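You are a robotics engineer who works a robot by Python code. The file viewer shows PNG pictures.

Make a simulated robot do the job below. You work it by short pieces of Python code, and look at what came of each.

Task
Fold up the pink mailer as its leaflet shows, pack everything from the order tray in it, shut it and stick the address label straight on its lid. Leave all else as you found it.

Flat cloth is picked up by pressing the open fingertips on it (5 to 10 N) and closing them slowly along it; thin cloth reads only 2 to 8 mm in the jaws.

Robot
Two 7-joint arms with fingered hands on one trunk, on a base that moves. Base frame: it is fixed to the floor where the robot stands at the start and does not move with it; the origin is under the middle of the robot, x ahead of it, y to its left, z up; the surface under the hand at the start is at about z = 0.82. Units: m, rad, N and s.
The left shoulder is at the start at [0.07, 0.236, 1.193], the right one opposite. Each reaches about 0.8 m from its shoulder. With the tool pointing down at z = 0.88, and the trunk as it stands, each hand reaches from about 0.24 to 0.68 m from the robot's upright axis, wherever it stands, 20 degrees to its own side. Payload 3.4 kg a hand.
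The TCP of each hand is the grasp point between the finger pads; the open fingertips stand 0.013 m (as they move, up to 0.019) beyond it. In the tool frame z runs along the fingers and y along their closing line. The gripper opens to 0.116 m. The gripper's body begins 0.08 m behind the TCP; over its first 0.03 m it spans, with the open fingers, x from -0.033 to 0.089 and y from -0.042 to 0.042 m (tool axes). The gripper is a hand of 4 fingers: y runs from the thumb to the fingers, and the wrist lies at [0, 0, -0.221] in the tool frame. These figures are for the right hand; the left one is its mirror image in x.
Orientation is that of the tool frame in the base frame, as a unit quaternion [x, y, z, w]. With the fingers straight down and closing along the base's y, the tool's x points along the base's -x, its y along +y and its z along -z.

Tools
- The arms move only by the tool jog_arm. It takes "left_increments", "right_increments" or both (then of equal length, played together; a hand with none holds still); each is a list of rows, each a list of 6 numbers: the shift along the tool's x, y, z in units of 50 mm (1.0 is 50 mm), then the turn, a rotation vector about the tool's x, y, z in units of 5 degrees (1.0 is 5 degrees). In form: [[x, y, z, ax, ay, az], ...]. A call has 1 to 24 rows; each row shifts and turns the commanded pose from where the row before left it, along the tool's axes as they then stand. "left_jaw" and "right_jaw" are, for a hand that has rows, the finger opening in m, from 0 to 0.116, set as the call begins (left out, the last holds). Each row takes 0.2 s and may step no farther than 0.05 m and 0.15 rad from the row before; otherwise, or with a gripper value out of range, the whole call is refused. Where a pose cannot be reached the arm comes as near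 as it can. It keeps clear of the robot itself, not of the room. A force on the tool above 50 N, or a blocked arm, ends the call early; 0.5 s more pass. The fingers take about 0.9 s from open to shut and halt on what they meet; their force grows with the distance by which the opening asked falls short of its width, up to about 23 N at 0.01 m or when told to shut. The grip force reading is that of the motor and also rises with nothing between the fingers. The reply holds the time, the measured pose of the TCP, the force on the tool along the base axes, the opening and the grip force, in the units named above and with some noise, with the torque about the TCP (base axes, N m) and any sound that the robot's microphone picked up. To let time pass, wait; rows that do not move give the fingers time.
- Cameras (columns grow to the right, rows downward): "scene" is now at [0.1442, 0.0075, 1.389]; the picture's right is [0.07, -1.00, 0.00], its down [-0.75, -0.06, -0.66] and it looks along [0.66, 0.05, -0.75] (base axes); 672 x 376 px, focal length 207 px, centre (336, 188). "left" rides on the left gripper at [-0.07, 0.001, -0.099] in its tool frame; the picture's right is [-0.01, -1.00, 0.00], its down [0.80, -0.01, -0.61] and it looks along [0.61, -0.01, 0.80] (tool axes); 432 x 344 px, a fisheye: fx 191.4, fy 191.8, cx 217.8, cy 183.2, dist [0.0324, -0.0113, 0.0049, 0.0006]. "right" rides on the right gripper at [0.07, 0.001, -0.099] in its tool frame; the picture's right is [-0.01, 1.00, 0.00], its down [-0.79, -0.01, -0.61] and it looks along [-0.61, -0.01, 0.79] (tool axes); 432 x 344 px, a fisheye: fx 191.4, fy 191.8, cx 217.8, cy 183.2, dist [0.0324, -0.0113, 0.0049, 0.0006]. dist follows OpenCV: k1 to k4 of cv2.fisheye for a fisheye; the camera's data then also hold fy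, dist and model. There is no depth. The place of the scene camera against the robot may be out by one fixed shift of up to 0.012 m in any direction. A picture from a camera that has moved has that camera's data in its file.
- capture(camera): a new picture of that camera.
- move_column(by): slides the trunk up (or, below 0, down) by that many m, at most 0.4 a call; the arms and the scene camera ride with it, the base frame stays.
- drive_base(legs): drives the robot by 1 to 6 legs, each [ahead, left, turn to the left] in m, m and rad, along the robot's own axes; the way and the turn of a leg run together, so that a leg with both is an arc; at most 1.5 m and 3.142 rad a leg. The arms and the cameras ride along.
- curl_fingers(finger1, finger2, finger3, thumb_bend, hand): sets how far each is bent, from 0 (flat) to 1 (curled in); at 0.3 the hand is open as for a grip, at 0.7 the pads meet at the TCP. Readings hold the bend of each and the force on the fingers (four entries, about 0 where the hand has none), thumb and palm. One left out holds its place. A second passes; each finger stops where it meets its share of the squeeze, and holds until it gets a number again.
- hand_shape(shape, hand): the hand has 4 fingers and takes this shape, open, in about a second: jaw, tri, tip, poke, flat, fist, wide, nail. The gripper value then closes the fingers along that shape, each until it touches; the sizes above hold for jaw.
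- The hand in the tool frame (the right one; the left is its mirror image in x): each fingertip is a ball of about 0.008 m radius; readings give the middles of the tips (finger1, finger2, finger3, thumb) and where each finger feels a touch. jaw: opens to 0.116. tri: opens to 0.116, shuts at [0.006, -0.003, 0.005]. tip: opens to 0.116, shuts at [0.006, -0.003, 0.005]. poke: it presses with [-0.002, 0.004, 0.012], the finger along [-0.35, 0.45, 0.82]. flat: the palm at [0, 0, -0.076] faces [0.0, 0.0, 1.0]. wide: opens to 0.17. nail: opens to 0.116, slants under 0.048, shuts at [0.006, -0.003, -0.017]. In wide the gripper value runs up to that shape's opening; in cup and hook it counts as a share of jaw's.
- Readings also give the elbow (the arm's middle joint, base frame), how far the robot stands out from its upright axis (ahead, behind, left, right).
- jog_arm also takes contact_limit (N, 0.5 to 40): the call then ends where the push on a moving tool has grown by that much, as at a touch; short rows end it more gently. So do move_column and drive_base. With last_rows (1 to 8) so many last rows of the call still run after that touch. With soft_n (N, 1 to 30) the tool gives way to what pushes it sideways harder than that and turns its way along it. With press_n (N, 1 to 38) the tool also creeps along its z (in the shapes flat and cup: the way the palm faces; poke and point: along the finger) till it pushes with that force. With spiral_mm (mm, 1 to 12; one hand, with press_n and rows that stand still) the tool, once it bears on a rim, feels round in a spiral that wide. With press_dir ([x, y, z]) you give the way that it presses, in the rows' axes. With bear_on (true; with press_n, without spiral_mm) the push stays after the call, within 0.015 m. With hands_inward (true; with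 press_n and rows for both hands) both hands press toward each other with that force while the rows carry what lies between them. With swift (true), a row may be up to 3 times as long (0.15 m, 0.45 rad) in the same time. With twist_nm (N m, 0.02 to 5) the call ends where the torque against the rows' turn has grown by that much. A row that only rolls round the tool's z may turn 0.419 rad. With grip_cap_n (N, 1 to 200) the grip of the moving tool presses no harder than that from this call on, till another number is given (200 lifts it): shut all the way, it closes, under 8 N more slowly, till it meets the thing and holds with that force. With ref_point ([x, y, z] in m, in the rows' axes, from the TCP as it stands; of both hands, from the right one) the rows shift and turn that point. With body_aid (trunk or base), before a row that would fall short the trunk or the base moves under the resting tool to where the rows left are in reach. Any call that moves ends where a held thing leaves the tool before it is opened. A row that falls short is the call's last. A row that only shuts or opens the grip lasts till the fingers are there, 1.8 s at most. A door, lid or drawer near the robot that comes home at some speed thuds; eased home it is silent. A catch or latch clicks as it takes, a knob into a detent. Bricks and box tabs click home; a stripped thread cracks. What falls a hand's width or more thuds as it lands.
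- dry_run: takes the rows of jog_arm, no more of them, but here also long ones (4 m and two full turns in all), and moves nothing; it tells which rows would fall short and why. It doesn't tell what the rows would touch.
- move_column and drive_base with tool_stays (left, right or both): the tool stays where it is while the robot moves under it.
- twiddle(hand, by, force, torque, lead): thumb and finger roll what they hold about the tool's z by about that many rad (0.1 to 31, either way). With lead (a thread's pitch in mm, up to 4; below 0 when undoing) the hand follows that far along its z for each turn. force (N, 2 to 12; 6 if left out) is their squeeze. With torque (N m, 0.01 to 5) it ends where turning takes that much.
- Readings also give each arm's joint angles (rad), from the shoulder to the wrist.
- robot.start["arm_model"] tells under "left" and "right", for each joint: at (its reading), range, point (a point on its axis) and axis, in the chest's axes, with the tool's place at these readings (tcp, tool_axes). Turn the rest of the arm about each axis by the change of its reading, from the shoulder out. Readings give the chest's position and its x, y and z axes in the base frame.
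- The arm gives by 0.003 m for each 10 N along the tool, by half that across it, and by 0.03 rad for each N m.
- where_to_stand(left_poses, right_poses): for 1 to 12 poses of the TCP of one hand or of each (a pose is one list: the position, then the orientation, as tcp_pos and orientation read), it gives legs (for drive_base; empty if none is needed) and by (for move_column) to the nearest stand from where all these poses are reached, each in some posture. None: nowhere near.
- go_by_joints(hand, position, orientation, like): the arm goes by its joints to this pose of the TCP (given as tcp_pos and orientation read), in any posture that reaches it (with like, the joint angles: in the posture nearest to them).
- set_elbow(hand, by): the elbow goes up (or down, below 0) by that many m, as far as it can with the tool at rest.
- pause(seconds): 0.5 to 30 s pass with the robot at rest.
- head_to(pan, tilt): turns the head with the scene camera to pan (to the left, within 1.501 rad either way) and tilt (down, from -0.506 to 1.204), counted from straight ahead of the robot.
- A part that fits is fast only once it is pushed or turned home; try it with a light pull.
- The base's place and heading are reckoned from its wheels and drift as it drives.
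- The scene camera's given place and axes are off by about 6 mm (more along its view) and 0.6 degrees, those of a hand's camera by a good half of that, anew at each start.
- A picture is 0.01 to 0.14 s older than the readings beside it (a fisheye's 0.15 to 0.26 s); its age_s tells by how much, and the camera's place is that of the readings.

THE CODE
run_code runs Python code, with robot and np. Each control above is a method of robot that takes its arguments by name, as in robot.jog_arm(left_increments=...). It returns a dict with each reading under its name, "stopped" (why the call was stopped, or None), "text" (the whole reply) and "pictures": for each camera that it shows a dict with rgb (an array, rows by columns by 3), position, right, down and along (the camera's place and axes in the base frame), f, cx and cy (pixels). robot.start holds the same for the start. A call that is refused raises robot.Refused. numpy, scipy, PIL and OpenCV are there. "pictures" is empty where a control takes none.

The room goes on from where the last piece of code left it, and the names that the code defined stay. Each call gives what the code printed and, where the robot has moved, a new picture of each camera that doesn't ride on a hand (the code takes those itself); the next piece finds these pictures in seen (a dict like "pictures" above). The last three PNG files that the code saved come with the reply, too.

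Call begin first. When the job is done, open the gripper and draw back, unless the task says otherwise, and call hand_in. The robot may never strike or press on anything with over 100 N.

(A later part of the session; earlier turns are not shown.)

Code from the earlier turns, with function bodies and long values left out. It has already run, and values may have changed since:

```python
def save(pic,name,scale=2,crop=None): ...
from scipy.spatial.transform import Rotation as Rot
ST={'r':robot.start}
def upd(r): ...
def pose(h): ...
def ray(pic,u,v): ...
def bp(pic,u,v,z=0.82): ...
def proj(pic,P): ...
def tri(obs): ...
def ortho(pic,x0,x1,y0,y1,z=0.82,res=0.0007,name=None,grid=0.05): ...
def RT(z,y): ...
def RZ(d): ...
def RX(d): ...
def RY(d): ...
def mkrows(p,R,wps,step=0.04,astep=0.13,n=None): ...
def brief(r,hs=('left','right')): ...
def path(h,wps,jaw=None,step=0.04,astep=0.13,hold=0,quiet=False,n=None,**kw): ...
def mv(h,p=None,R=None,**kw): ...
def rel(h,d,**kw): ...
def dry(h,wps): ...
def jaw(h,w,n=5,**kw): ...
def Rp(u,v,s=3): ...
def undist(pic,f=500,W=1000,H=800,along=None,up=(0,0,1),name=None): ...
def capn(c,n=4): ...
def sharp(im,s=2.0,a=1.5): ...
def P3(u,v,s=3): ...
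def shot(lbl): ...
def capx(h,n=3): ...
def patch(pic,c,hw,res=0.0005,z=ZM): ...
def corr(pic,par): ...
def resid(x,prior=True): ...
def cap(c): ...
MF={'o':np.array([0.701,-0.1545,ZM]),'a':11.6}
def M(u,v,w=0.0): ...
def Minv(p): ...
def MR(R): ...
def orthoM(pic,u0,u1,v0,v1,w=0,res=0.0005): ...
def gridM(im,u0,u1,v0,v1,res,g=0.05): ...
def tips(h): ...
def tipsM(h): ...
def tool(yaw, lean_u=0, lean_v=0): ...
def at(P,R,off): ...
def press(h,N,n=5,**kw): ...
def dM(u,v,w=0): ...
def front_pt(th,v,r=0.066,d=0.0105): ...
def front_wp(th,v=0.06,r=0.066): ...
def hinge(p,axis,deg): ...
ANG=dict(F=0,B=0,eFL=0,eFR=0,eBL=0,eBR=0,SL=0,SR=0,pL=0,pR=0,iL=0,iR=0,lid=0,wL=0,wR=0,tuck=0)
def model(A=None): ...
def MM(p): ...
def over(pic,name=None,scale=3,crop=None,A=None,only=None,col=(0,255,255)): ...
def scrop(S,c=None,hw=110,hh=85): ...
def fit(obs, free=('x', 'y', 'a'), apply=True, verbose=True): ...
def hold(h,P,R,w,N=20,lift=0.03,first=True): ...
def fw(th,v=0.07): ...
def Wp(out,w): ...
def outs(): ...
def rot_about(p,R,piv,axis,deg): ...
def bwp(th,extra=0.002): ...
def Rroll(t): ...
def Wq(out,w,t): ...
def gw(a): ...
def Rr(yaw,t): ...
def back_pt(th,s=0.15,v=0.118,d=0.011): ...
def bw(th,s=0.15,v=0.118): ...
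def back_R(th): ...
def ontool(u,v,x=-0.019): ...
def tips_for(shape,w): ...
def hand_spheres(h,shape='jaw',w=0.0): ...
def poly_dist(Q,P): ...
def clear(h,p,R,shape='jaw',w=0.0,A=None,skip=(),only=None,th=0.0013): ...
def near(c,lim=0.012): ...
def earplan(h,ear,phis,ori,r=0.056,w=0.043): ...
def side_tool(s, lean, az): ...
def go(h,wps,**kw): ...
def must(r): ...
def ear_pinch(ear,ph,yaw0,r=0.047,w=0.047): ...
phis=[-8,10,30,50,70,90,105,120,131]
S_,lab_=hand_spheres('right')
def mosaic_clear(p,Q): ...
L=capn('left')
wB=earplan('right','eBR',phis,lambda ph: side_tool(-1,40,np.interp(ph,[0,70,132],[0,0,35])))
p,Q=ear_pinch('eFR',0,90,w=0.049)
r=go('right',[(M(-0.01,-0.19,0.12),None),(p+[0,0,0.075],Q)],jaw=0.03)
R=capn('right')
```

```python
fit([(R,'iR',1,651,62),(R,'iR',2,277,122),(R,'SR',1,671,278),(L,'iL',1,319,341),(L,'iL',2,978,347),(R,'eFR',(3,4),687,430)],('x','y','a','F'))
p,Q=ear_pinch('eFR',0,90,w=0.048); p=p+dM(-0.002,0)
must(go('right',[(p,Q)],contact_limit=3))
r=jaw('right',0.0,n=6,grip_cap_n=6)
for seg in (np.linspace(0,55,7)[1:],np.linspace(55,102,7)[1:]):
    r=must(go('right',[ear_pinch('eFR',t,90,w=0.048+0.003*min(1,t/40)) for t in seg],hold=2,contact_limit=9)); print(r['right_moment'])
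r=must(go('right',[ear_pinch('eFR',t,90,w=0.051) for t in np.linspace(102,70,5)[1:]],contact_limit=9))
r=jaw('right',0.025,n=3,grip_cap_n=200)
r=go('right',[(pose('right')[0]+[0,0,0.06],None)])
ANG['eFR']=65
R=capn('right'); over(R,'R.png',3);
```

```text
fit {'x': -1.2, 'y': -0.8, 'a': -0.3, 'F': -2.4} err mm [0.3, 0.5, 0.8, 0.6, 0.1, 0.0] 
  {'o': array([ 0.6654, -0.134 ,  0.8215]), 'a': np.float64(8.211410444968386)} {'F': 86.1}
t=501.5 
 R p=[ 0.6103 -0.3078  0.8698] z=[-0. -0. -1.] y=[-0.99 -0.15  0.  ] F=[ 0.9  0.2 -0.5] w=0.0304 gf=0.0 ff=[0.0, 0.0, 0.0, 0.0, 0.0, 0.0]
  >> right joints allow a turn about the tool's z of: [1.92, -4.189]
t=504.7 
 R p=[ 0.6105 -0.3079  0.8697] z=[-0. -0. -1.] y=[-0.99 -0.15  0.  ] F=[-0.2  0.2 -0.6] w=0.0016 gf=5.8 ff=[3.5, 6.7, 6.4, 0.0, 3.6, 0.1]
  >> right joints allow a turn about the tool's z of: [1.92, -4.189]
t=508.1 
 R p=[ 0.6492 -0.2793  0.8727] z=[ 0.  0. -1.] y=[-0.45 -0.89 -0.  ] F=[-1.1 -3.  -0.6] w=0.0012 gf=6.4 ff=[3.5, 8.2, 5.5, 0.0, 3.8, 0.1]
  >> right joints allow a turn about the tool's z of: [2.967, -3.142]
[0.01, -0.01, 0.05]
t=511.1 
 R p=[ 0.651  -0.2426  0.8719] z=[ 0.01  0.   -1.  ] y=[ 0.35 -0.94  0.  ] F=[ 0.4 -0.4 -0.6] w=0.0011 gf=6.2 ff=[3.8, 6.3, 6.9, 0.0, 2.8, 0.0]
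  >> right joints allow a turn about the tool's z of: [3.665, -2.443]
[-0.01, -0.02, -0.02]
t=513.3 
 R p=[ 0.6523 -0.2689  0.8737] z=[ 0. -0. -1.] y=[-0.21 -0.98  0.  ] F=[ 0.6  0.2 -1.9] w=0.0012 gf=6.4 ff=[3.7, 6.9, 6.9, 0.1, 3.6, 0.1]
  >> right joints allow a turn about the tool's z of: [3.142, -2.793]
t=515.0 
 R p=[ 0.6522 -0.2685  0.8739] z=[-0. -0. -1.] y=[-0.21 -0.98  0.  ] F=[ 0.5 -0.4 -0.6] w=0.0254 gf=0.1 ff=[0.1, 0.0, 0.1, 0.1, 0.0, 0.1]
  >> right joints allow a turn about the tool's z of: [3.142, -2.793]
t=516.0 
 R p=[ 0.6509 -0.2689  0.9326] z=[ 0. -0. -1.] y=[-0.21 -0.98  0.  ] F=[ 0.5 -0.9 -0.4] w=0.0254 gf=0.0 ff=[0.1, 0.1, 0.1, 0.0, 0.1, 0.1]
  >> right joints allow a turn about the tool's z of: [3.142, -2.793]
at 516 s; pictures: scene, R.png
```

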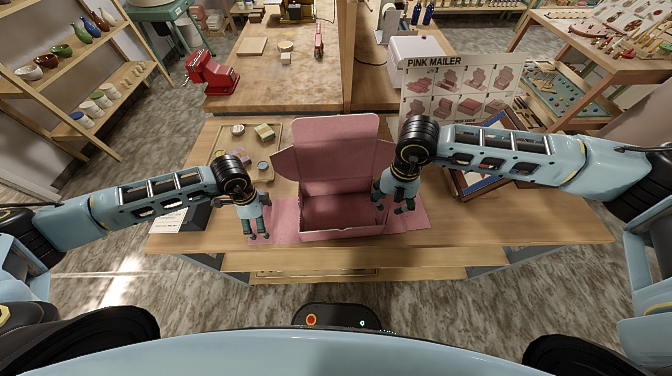

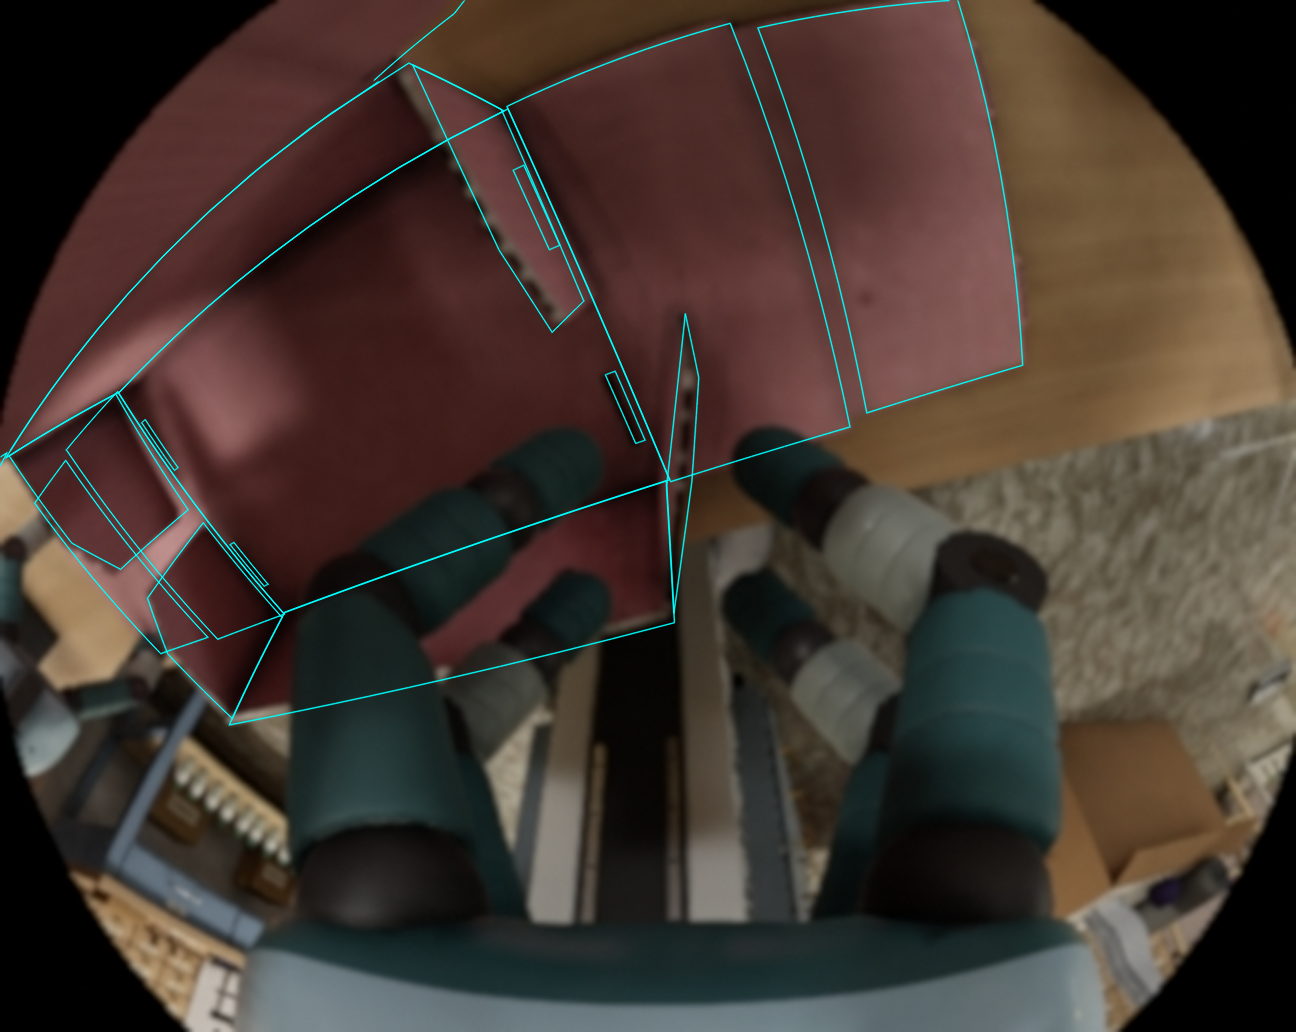

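```python
ANG['F']=88; ANG['eBR']=87; ANG['eFR']=66
wF=earplan('right','eFR',[48,70,90,105,120,136],lambda ph: side_tool(-1,45,np.interp(ph,[48,90,134],[20,0,-15])),r=0.057,w=0.044)
r=go('right',[(pose('right')[0]+dM(0,-0.05,0.02),None),(wF[0][0]+dM(-0.005,-0.03,0.05),wF[0][1])],jaw=0.0); print(r['right_elbow'])
must(go('right',[wF[0]],contact_limit=3,quiet=True))
for seg in (wF[1:3],wF[3:]):
    must(go('right',seg,step=0.008,astep=0.08,hold=2,contact_limit=8))
r=go('right',[wF[3],(wF[2][0]+dM(0,-0.025,0.01),wF[2][1])],step=0.015,quiet=True)
ANG['eFR']=90
wB=earplan('right','eBR',[75,90,105,120,135],lambda ph: side_tool(-1,40,np.interp(ph,[0,70,132],[0,0,25])))
must(go('right',wB,step=0.008,astep=0.08,hold=2,contact_limit=8))
r=go('right',[wB[2],(wB[1][0]+dM(0,-0.025,0.01),wB[1][1])],step=0.015,quiet=True)
ANG['eBR']=90
r=go('right',[(M(-0.02,-0.19,0.12),None),(M(-0.03,-0.12,0.115),tool(155))],jaw=0.09,quiet=True)
R=capn('right'); over(R,'R.png',3);
```

```text
eFR 48 d=0.014 tip [-0.05  -0.18   0.034] {'SR': (0.0078, 'tip'), 'iR': (0.0111, 'tip')}
eFR 70 d=0.012 tip [-0.031 -0.163  0.034] {'SR': (0.0078, 'tip')}
eFR 90 d=0.010 tip [-0.02  -0.143  0.034] {'SR': (0.0078, 'tip'), 'eBR': (0.0083, 'dist')}
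eFR 105 d=0.011 tip [-0.018 -0.129  0.034] {'eBR': (-0.0051, 'dist'), 'SR': (0.0078, 'tip')}
eFR 120 d=0.012 tip [-0.019 -0.114  0.034] {'eBR': (-0.0075, 'dist'), 'SR': (0.0078, 'tip'), 'base': (0.0085, 'tip')}
eFR 136 d=0.013 tip [-0.024 -0.1    0.034] {'eBR': (-0.0105, 'dist'), 'base': (0.0078, 'tip'), 'SR': (0.0089, 'tip')}
t=519.8 
 R p=[ 0.6426 -0.3493  0.9062] z=[ 0.15  0.69 -0.71] y=[-0.98  0.21  0.  ] F=[ 0.2 -1.2  0. ] w=0.0000 gf=23.0 ff=[0.1, 0.1, 0.0, 0.0, 0.0, 0.0]
  >> right joints allow a turn about the tool's z of: [2.618, -3.316]
[0.3785, -0.6403, 1.1985]
t=525.2 
 R p=[ 0.6664 -0.2773  0.8543] z=[-0.1   0.7  -0.71] y=[-0.99 -0.14 -0.  ] F=[0.5 0.  0.8] w=0.0000 gf=22.6 ff=[0.0, 0.0, 0.1, 0.0, 0.0, 0.0]
  >> right joints allow a turn about the tool's z of: [3.491, -3.142]
t=527.7 
 R p=[ 0.6562 -0.2369  0.8554] z=[-0.28  0.65 -0.71] y=[-0.92 -0.39  0.  ] F=[ 0.4 -0.4  0.3] w=0.0000 gf=23.0 ff=[0.0, 0.0, 0.3, 0.0, 0.0, 0.0]
  >> right joints allow a turn about the tool's z of: [3.491, -2.967]
eBR 75 d=0.013 tip [ 0.026 -0.161  0.035] {'SR': (0.0093, 'tip')}
eBR 90 d=0.011 tip [ 0.019 -0.145  0.035] {'eFR': (0.0084, 'dist'), 'SR': (0.0093, 'tip')}
eBR 105 d=0.010 tip [ 0.017 -0.128  0.035] {'eFR': (-0.0089, 'dist'), 'SR': (0.0093, 'tip')}
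eBR 120 d=0.010 tip [ 0.018 -0.113  0.035] {'eFR': (-0.0017, 'dist'), 'SR': (0.0093, 'tip'), 'base': (0.0095, 'tip')}
eBR 135 d=0.011 tip [ 0.023 -0.1    0.035] {'eFR': (-0.012, 'dist'), 'base': (0.0093, 'tip'), 'SR': (0.0099, 'tip')}
t=534.6 
 R p=[ 0.7011 -0.2288  0.8555] z=[ 0.18  0.62 -0.77] y=[-0.96  0.29 -0.  ] F=[-0.2 -2.  -0.5] w=0.0000 gf=22.7 ff=[0.1, 0.4, 0.0, 0.1, 0.0, 0.0]
  >> right joints allow a turn about the tool's z of: [1.92, -4.014]
at 540 s; pictures: scene, R.png
```

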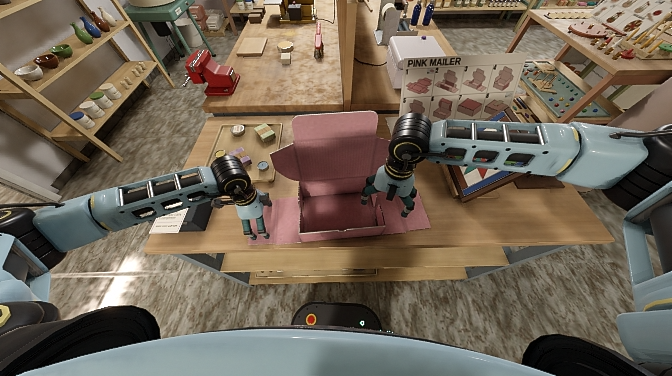

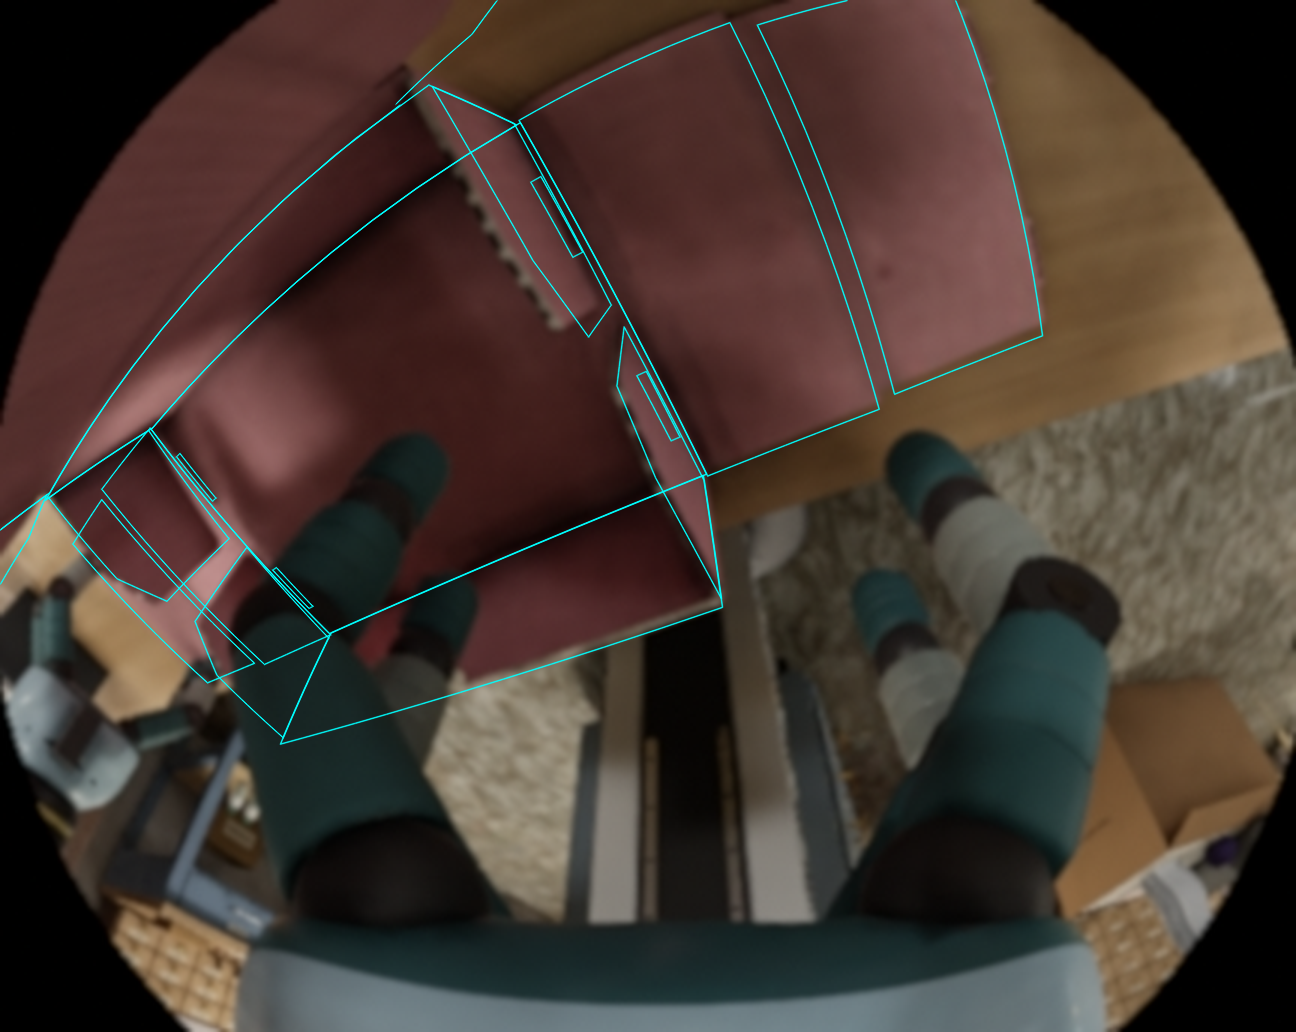

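```python
S=capn('scene'); cs=scrop(S,M(0.03,0,0.08),110,100); over(S,'S.png',5,cs)
L=capn('left')
fit([(R,'iR',1,1042,324),(R,'SR',2,724,12),(R,'SR',1,877,397),(R,'F',2,720,599),(R,'B',2,412,72),(R,'eBR',(3,4),490,235),(R,'eFR',(3,4),650,470),(L,'iL',1,319,341),(L,'iL',2,978,347)],('x','y','a','F','B','eBR','eFR'))
over(L,'L.png',2); over(R,'R.png',2);
```

```text
fit {'x': 2.4, 'y': -0.2, 'a': 0.6, 'F': 0.0, 'B': -1.0, 'eBR': 7.5, 'eFR': 1.3} err mm [0.5, 0.4, 1.1, 0.7, 1.3, 0.0, 0.0, 1.1, 1.7] 
  {'o': array([ 0.6677, -0.1342,  0.8215]), 'a': np.float64(8.813274998509058)} {'F': 88.0, 'B': 84.3, 'eBR': 97.5, 'eFR': 91.3}
at 540 s; pictures: S.png, L.png, R.png
```

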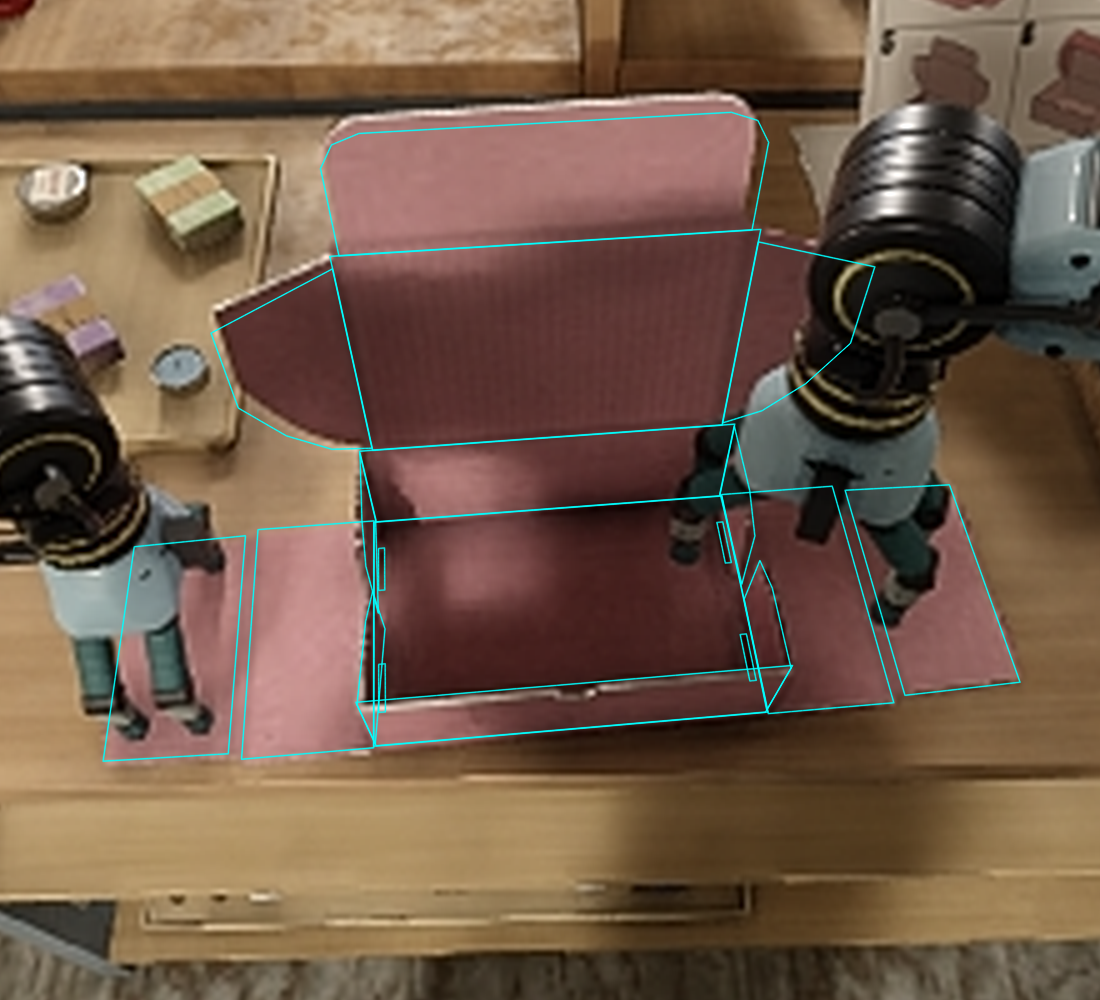

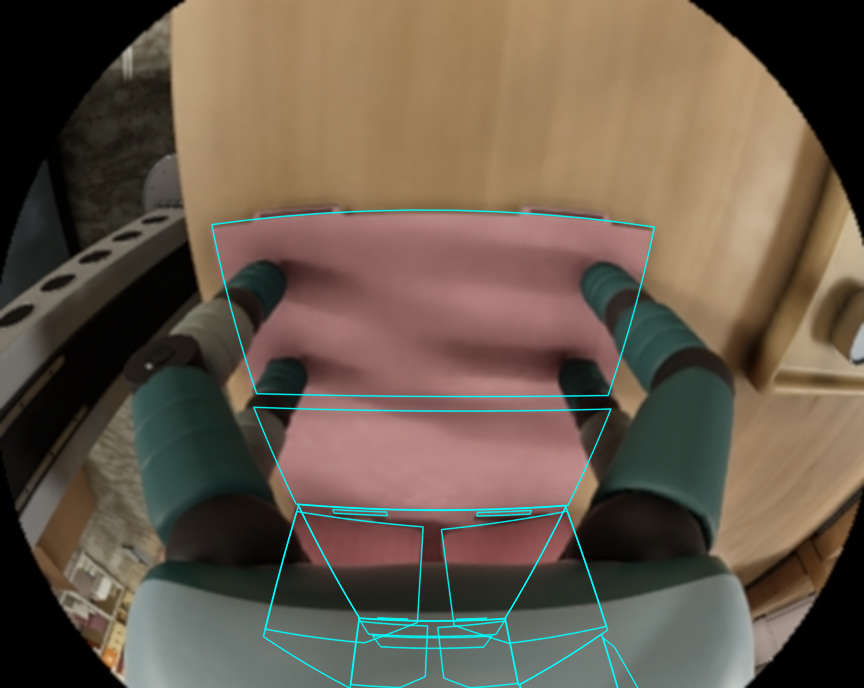

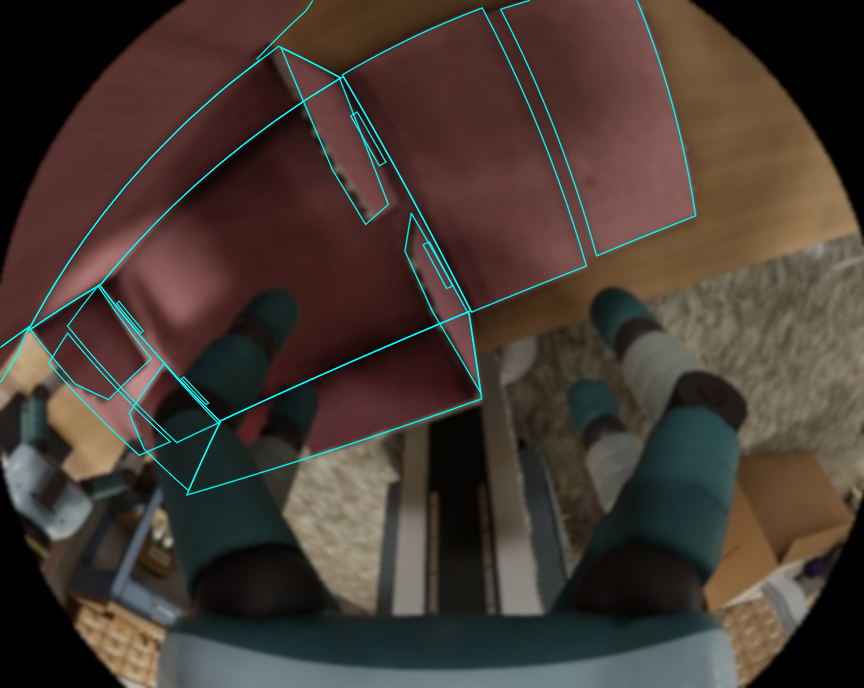

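```python
ANG['wL']=12
r=go('right',[(M(-0.01,-0.25,0.12),tool(180,0,10))],quiet=True)
upd(robot.hand_shape(shape='nail',hand='right')); r=jaw('right',0.04,n=4); OT=np.mean(r['right_fingertips'][:2],0); print(OT); OT[0]=0
r=rel('left',[0,0,0.11],quiet=True)
r=go('left',[(M(-0.002,0.05,0.125),tool(90))],jaw=0.06,quiet=True)
print(near(clear('left',M(0,0.05,0.015),tool(90),w=0.06),0.03))
hold('left',M(-0.002,0.05),tool(90),0.06,28,first=False)
Rn=tool(180,0,10)
r=go('right',[(at(M(0,-0.292,0.06),Rn,OT),Rn),(at(M(0,-0.292,0.02),Rn,OT),Rn)]); print(tipsM('right'))
R=capn('right'); over(R,'R.png',3); L=capn('left'); over(L,'L.png',2);
```

```text
t=544.7 
 R p=[ 0.6943 -0.383   0.9411] z=[-0.03  0.18 -0.98] y=[ 0.15 -0.97 -0.18] F=[-1.6 -0.8  0. ] w=0.0397 gf=0.0 ff=[0.0, 0.1, 0.1, 0.0, 0.0, 0.0]
  >> right joints allow a turn about the tool's z of: [4.014, -1.92]
[ 0.0002  0.0261 -0.0163]
{'base': (0.0007, 'tip'), 'F': (0.0148, 'dist'), 'B': (0.018, 'dist'), 'lid': (0.0276, 'dist')}
t=552.8 
 L p=[ 0.6589 -0.0852  0.8354] z=[ 0. -0. -1.] y=[-0.99 -0.16 -0.  ] F=[-1.1  4.3 31.7] w=0.0599 gf=0.2 ff=[6.7, 11.5, 7.7, 0.0, 4.5, 0.0]
  >> left joints allow a turn about the tool's z of: [4.538, -2.094]
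[[-0.0392  0.0684  0.0091]
 [-0.0391  0.0303  0.0097]
 [ 0.0361  0.0306  0.0086]
 [ 0.0374  0.0691  0.0091]]
t=554.8 
 R p=[ 0.708  -0.3956  0.8286] z=[-0.03  0.17 -0.98] y=[ 0.15 -0.97 -0.18] F=[ 0.5  0.4 -0.4] w=0.0400 gf=0.0 ff=[0.0, 0.0, 0.0, 0.1, 0.0, 0.0]
  >> right joints allow a turn about the tool's z of: [4.014, -1.745]
[[ 0.0191 -0.2933  0.0184]
 [-0.0194 -0.2929  0.0187]
 [-0.02   -0.2414  0.0275]
 [ 0.0187 -0.2417  0.0273]]
at 555 s; pictures: scene, R.png, L.png
```

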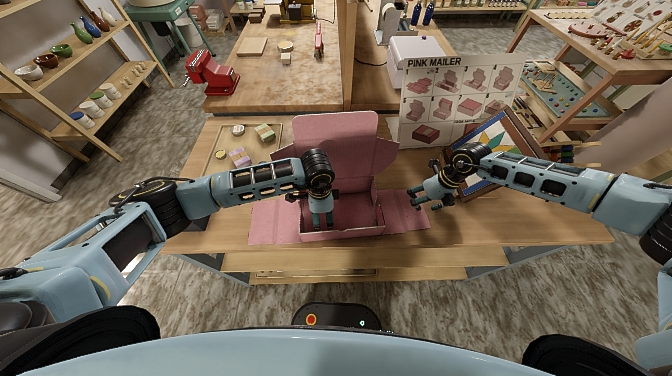

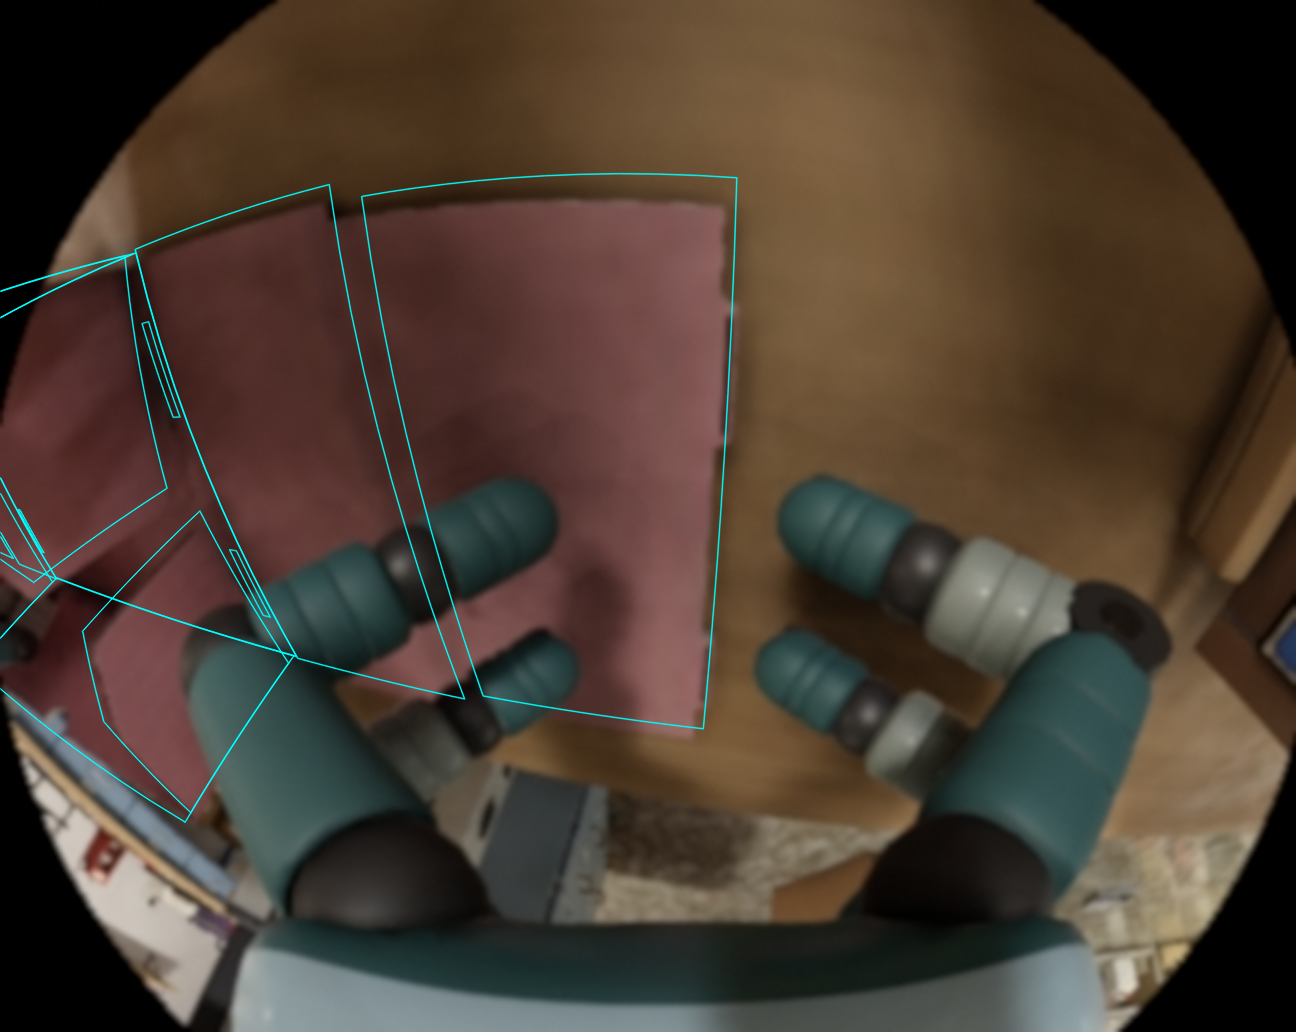

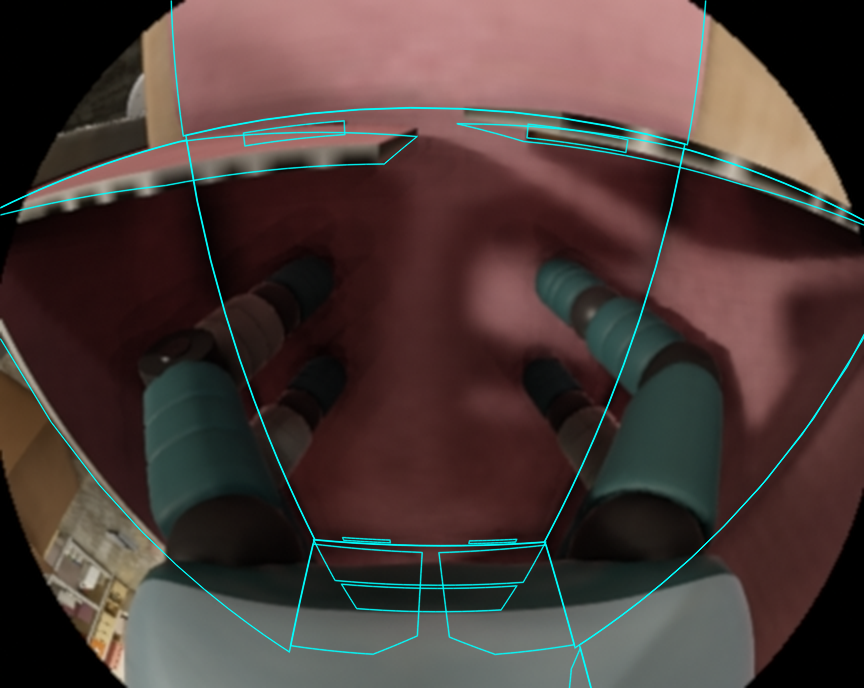

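```python
fit([(R,'iR',2,723,208),(R,'iR',1,691,735),(R,'SR',2,326,203),(L,'SL',(2,3),707,50,2),(L,'SL',(0,1),173,50,2)],('x','y','a'))
Rn=tool(180,0,10)
def nail_in(h,s,Rn,N=2.5,Fstop=2.5):
    go(h,[(at(M(0,s*0.290,0.016),Rn,OT),Rn)],quiet=True)
    p,Q=pose(h); upd(robot.jog_arm(**{h+'_increments':mkrows(p,Q,[(p+[0,0,-0.02],None)],0.004)},contact_limit=1.5))
    press(h,N,n=4)
    for k in range(8):
        r=rel(h,dM(0,-s*0.003),step=0.0015,press_n=N,hold=2,quiet=True)
        F=RZ(-MF['a']).apply(r[h+'_ft_force']); t=tipsM(h)[:2]; print(t[:,1],t[:,2],F.round(1),r[h+'_finger forces'][:2])
        if (s*t[:,1]).mean()<0.2795: break
nail_in('right',-1,Rn)
p0,R0=pose('right')
def swp(s,th,extra=0.002,follow=0.0):
    t0=Minv(p0+R0.apply(OT)); t0[1]-=s*extra
    tp,_=rot_about(MM(t0),R0,M(0,s*0.118,0),dM(s,0,0),th); Q=Rot.from_rotvec(np.radians(th*follow)*dM(s,0,0))*R0
    return (at(tp,Q,OT),Q)
r=go('right',[swp(-1,t,0.002+0.001*min(t/10,1)) for t in (1,2,4,6,8,10,12,14,16,18,20)],hold=3)
ANG['SR']=20
R=capn('right'); over(R,'R.png',3);
```

```text
fit {'x': -1.5, 'y': 2.5, 'a': -0.8} err mm [0.5, 0.5, 0.1, 1.0, 0.9] 
  {'o': array([ 0.6663, -0.1317,  0.8215]), 'a': np.float64(7.985490013200635)} {}
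t=558.0 
 R p=[ 0.7039 -0.3908  0.8166] z=[-0.03  0.17 -0.98] y=[ 0.14 -0.97 -0.18] F=[0.3 0.7 2.8] w=0.0397 gf=0.0 ff=[0.8, 0.8, 0.0, 0.0, 0.0, 0.1]
  >> right joints allow a turn about the tool's z of: [4.014, -1.92]
[-0.2883 -0.2881] [0.0082 0.0074] [-0.5 -0.5  1.7] [1.1, 0.7]
[-0.2856 -0.2857] [0.0067 0.0074] [-0.4 -0.   1. ] [0.0, 0.8]
[-0.2791 -0.2797] [0.0064 0.0069] [ 0.2 -1.   3.8] [1.5, 1.5]
t=564.9 
 R p=[ 0.6989 -0.3663  0.8703] z=[-0.02  0.18 -0.98] y=[ 0.14 -0.97 -0.18] F=[ 0.2 -0.7 -0.5] w=0.0405 gf=0.0 ff=[0.0, 0.0, 0.0, 0.1, 0.0, 0.1]
  >> right joints allow a turn about the tool's z of: [3.84, -1.92]
at 565 s; pictures: scene, R.png
```

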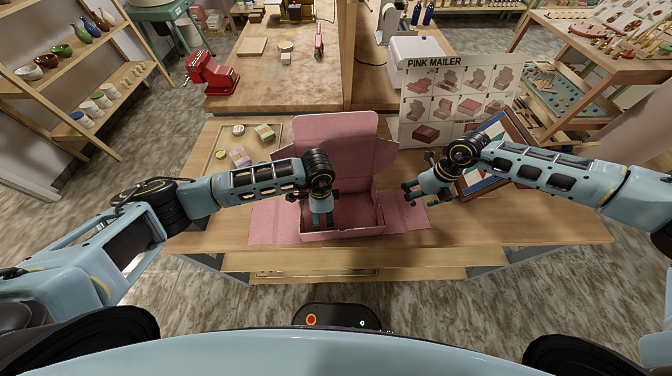

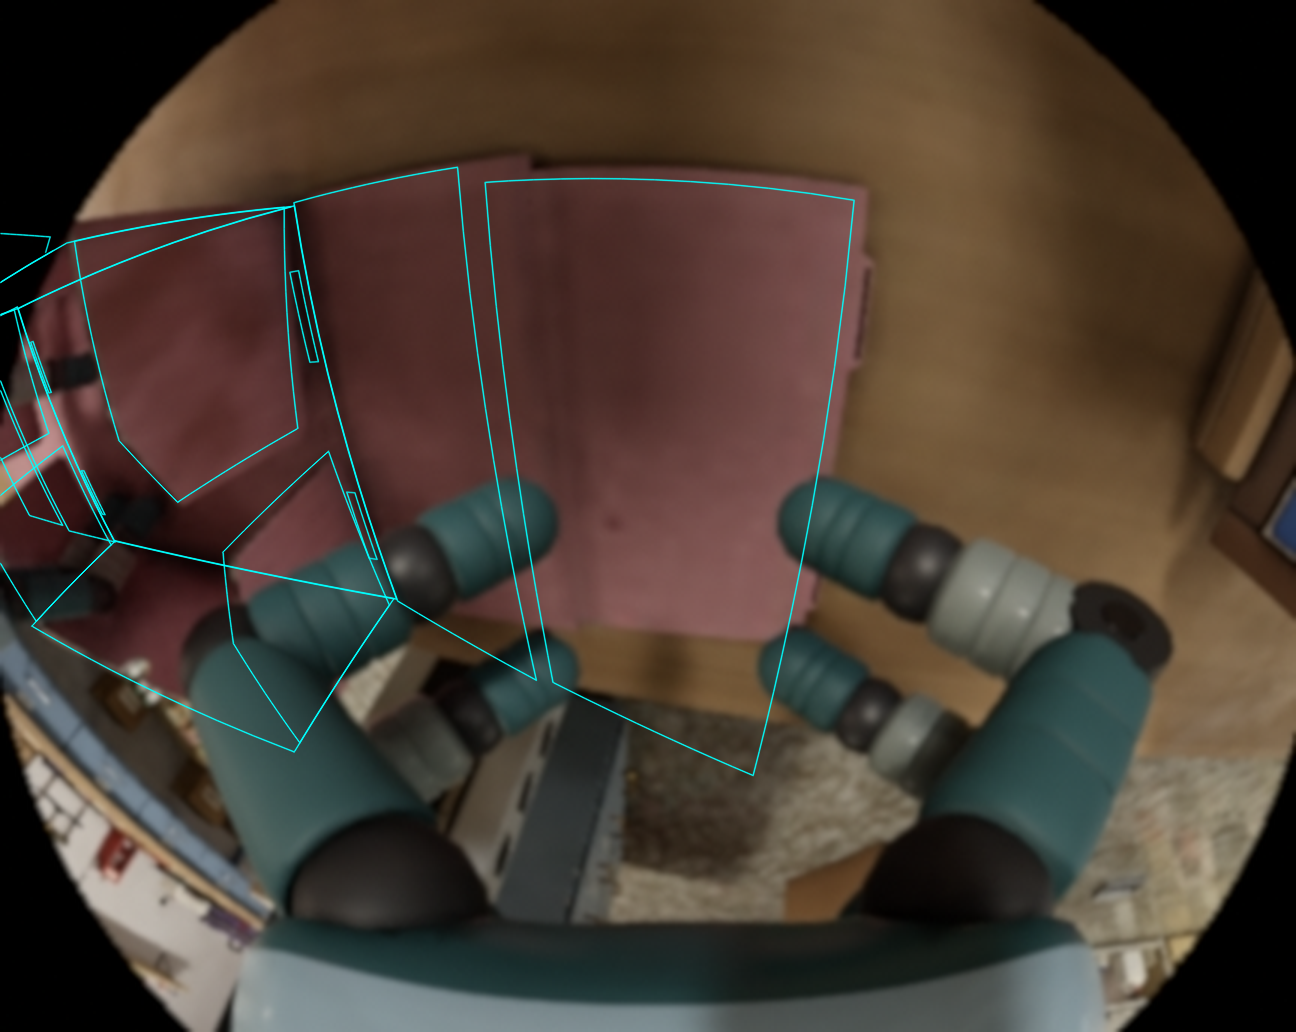

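```python
ANG['SR']=0
def Fm(h,r=None): return RZ(-MF['a']).apply((r or ST['r'])[h+'_ft_force'])
go('right',[(at(M(0,-0.292,0.03),Rn,OT),Rn)],quiet=True)
nail_in('right',-1,Rn)
for k in range(3):
    r=rel('right',dM(0,0.0015),press_n=2.5,hold=3,quiet=True); t=tipsM('right')[:2]; print('in',t[:,1],t[:,2],Fm('right').round(1),r['right_finger forces'][:2],[l for l in r['text'].split('\n') if 'right_touch' in l])
    if Fm('right')[1]<-2.5: break
for k in range(10):
    dv=np.clip((3+Fm('right')[1])*0.0006,-0.001,0.002)
    r=rel('right',dM(0,dv+0.0003*k/3,0.003),hold=4,quiet=True); t=tipsM('right')[:2]; print('up',t[:,1],t[:,2],Fm('right').round(1),r['right_finger forces'][:2],[l for l in r['text'].split('\n') if 'right_touch' in l])
    if max(r['right_finger forces'][:2])<0.2: break
R=capn('right'); over(R,'R.png',3);
```

```text
t=569.4 
 R p=[ 0.7016 -0.3919  0.8178] z=[-0.02  0.16 -0.99] y=[ 0.13 -0.98 -0.17] F=[0.2 0.9 1.9] w=0.0402 gf=0.1 ff=[1.1, 1.2, 0.0, 0.0, 0.0, 0.0]
  >> right joints allow a turn about the tool's z of: [4.014, -1.92]
[-0.2879 -0.2877] [0.0079 0.0082] [-0.  -0.8  2.2] [1.1, 1.5]
[-0.2848 -0.284 ] [0.0094 0.0081] [-0.4 -1.5  2.5] [1.2, 1.5]
[-0.2817 -0.2812] [0.0073 0.0079] [0.6 0.1 2.4] [1.1, 1.4]
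[-0.2801 -0.2796] [0.0085 0.009 ] [ 0.  -2.   1.4] [1.8, 0.9]
[-0.2769 -0.2775] [0.0088 0.0074] [-0.6 -3.7  3.3] [0.6, 4.6]
in [-0.2777 -0.2771] [0.0092 0.0078] [ 1.1 -6.   1.2] [1.5, 5.2] ['right_touch: [[0.0142, 0.0253, -0.0075], [-0.0201, 0.0264, -0.0065], -, -]']
up [-0.278  -0.2771] [0.0131 0.0125] [-0.  -4.5 -0.1] [1.4, 3.8] ['right_touch: [[0.0161, 0.0254, -0.0068], [-0.0206, 0.0247, -0.0072], -, -]']
up [-0.2778 -0.2768] [0.0166 0.016 ] [ 1.  -5.3 -0.7] [1.2, 3.7] ['right_touch: [[0.0162, 0.0257, -0.0072], [-0.0197, 0.0256, -0.0067], -, -]']
up [-0.2769 -0.276 ] [0.0204 0.0198] [ 1.  -1.7  0.2] [0.1, 1.8] ['right_touch: [-, [-0.0209, 0.0261, -0.0064], -, -]']
up [-0.2763 -0.2766] [0.021  0.0193] [ 0.5 -2.3  0.3] [0.6, 1.8] ['right_touch: [[0.0137, 0.0252, -0.0074], [-0.0217, 0.0263, -0.007], -, -]']
up [-0.2774 -0.2769] [0.0249 0.0235] [-1.3 -3.4  0. ] [0.5, 3.4] ['right_touch: [[0.0134, 0.0248, -0.0069], [-0.0213, 0.0255, -0.0057], -, -]']
up [-0.2769 -0.2764] [0.0275 0.0261] [-0.7 -2.3 -0.2] [0.4, 2.8] ['right_touch: [[0.0142, 0.0253, -0.0071], [-0.0207, 0.0256, -0.0069], -, -]']
up [-0.2758 -0.2754] [0.0305 0.0291] [ 0.6 -2.8  0. ] [0.3, 3.2] ['right_touch: [-, [-0.0218, 0.0254, -0.007], -, -]']
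up [-0.2753 -0.2756] [0.0336 0.0327] [-0.  -3.6  0.3] [0.5, 4.1] ['right_touch: [[0.014, 0.0258, -0.0075], [-0.0206, 0.0262, -0.0073], -, -]']
up [-0.2746 -0.2742] [0.0371 0.0368] [ 0.8 -2.9  0.6] [0.0, 3.4] ['right_touch: [-, [-0.0208, 0.0256, -0.0073], -, -]']
up [-0.2738 -0.2734] [0.0403 0.04  ] [ 0.7 -3.9  0.3] [0.4, 3.9] ['right_touch: [[0.0149, 0.0251, -0.0071], [-0.0194, 0.025, -0.0075], -, -]']
at 591 s; pictures: scene, R.png
```

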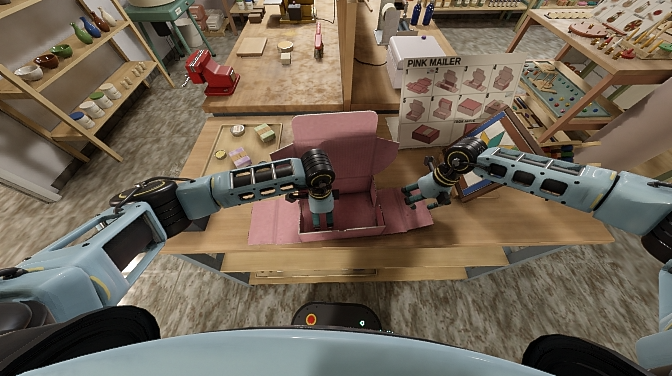

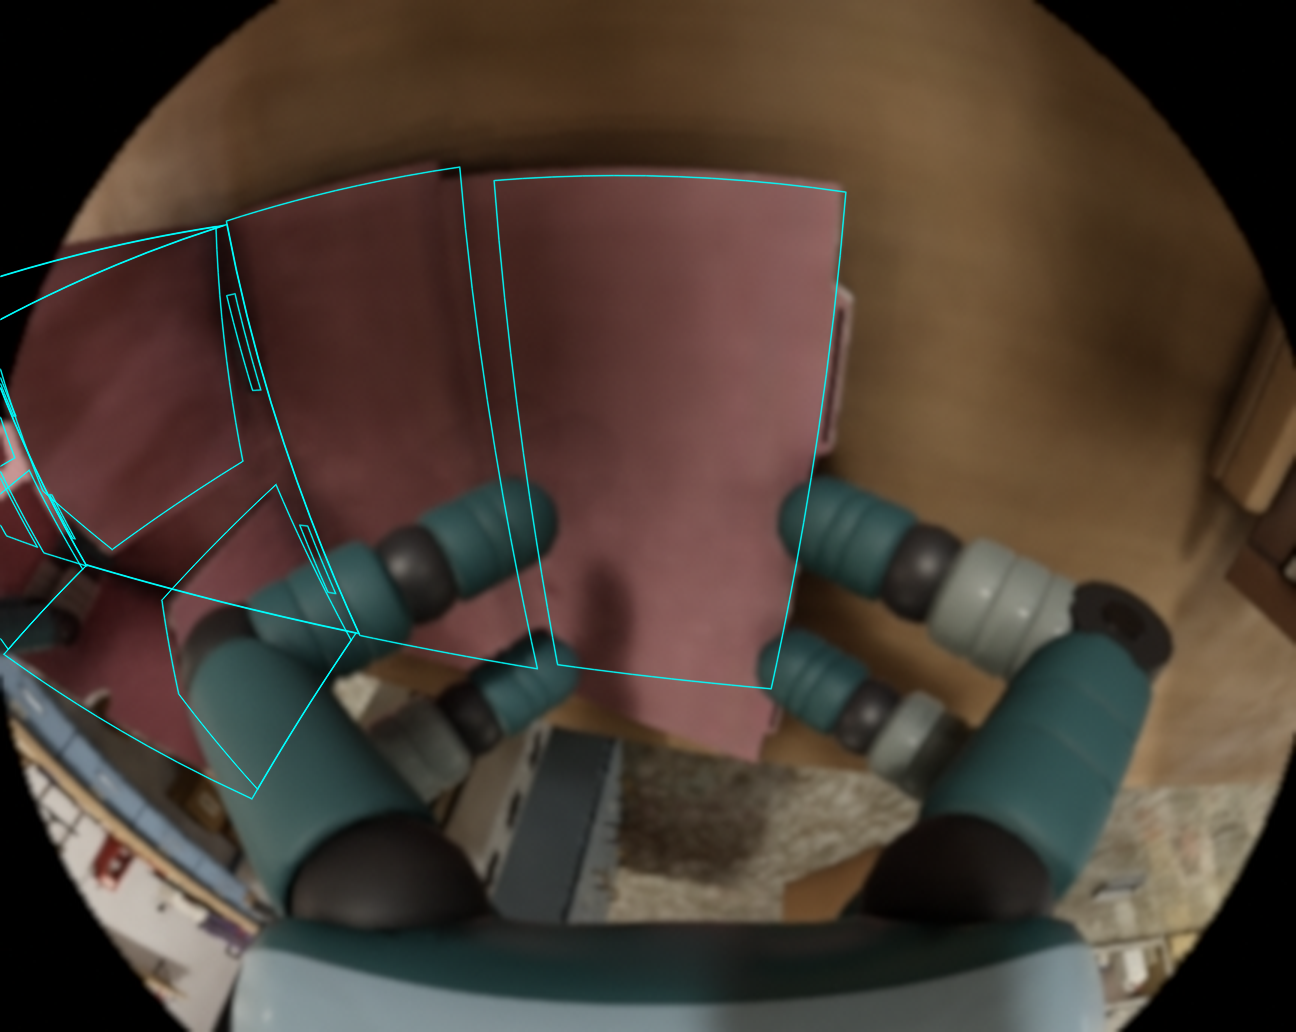

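```python
def arc_lift(h,s,th_end,dth=2.0,Fr=3.5,follow=0.3):
    for k in range(60):
        p,Q=pose(h); c=Minv(p+Q.apply(OT+[0,0,0.009])); rad=np.array([0,c[1]-s*0.118,c[2]]); th=np.degrees(np.arctan2(rad[2],s*rad[1])); e=rad/np.linalg.norm(rad)
        F=Fm(h); fr=F@e; ft=F@np.array([0,-s*e[2],s*e[1]]); ff=sum(ST['r'][h+'_finger forces'][:2])
        print('th %.1f r %.4f Fr %.1f Ft %.1f ff %.1f'%(th,np.linalg.norm(rad),fr,ft,ff))
        if th>=th_end or ff<0.25: return th
        dr=np.clip((ff-Fr)*0.0004,-0.0015,0.001)-0.0002
        c2,_=rot_about(MM(c+e*dr),Q,M(0,s*0.118,0),dM(s,0,0),dth); Q2=Rot.from_rotvec(np.radians(dth*follow)*dM(s,0,0))*Q
        path(h,[(at(c2,Q2,OT+[0,0,0.009]),Q2)],hold=3,quiet=True)
th=arc_lift('right',-1,50)
ANG['SR']=th
R=capn('right'); over(R,'R.png',3);
```

```text
th 11.3 r 0.1569 Fr 3.9 Ft -0.5 ff 4.3
th 13.4 r 0.1567 Fr 3.7 Ft 0.3 ff 3.6
th 15.6 r 0.1571 Fr 3.0 Ft -0.4 ff 2.8
th 17.6 r 0.1561 Fr 4.1 Ft 0.2 ff 3.5
th 19.1 r 0.1540 Fr 0.4 Ft -0.1 ff 0.1
at 595 s; pictures: scene, R.png
```

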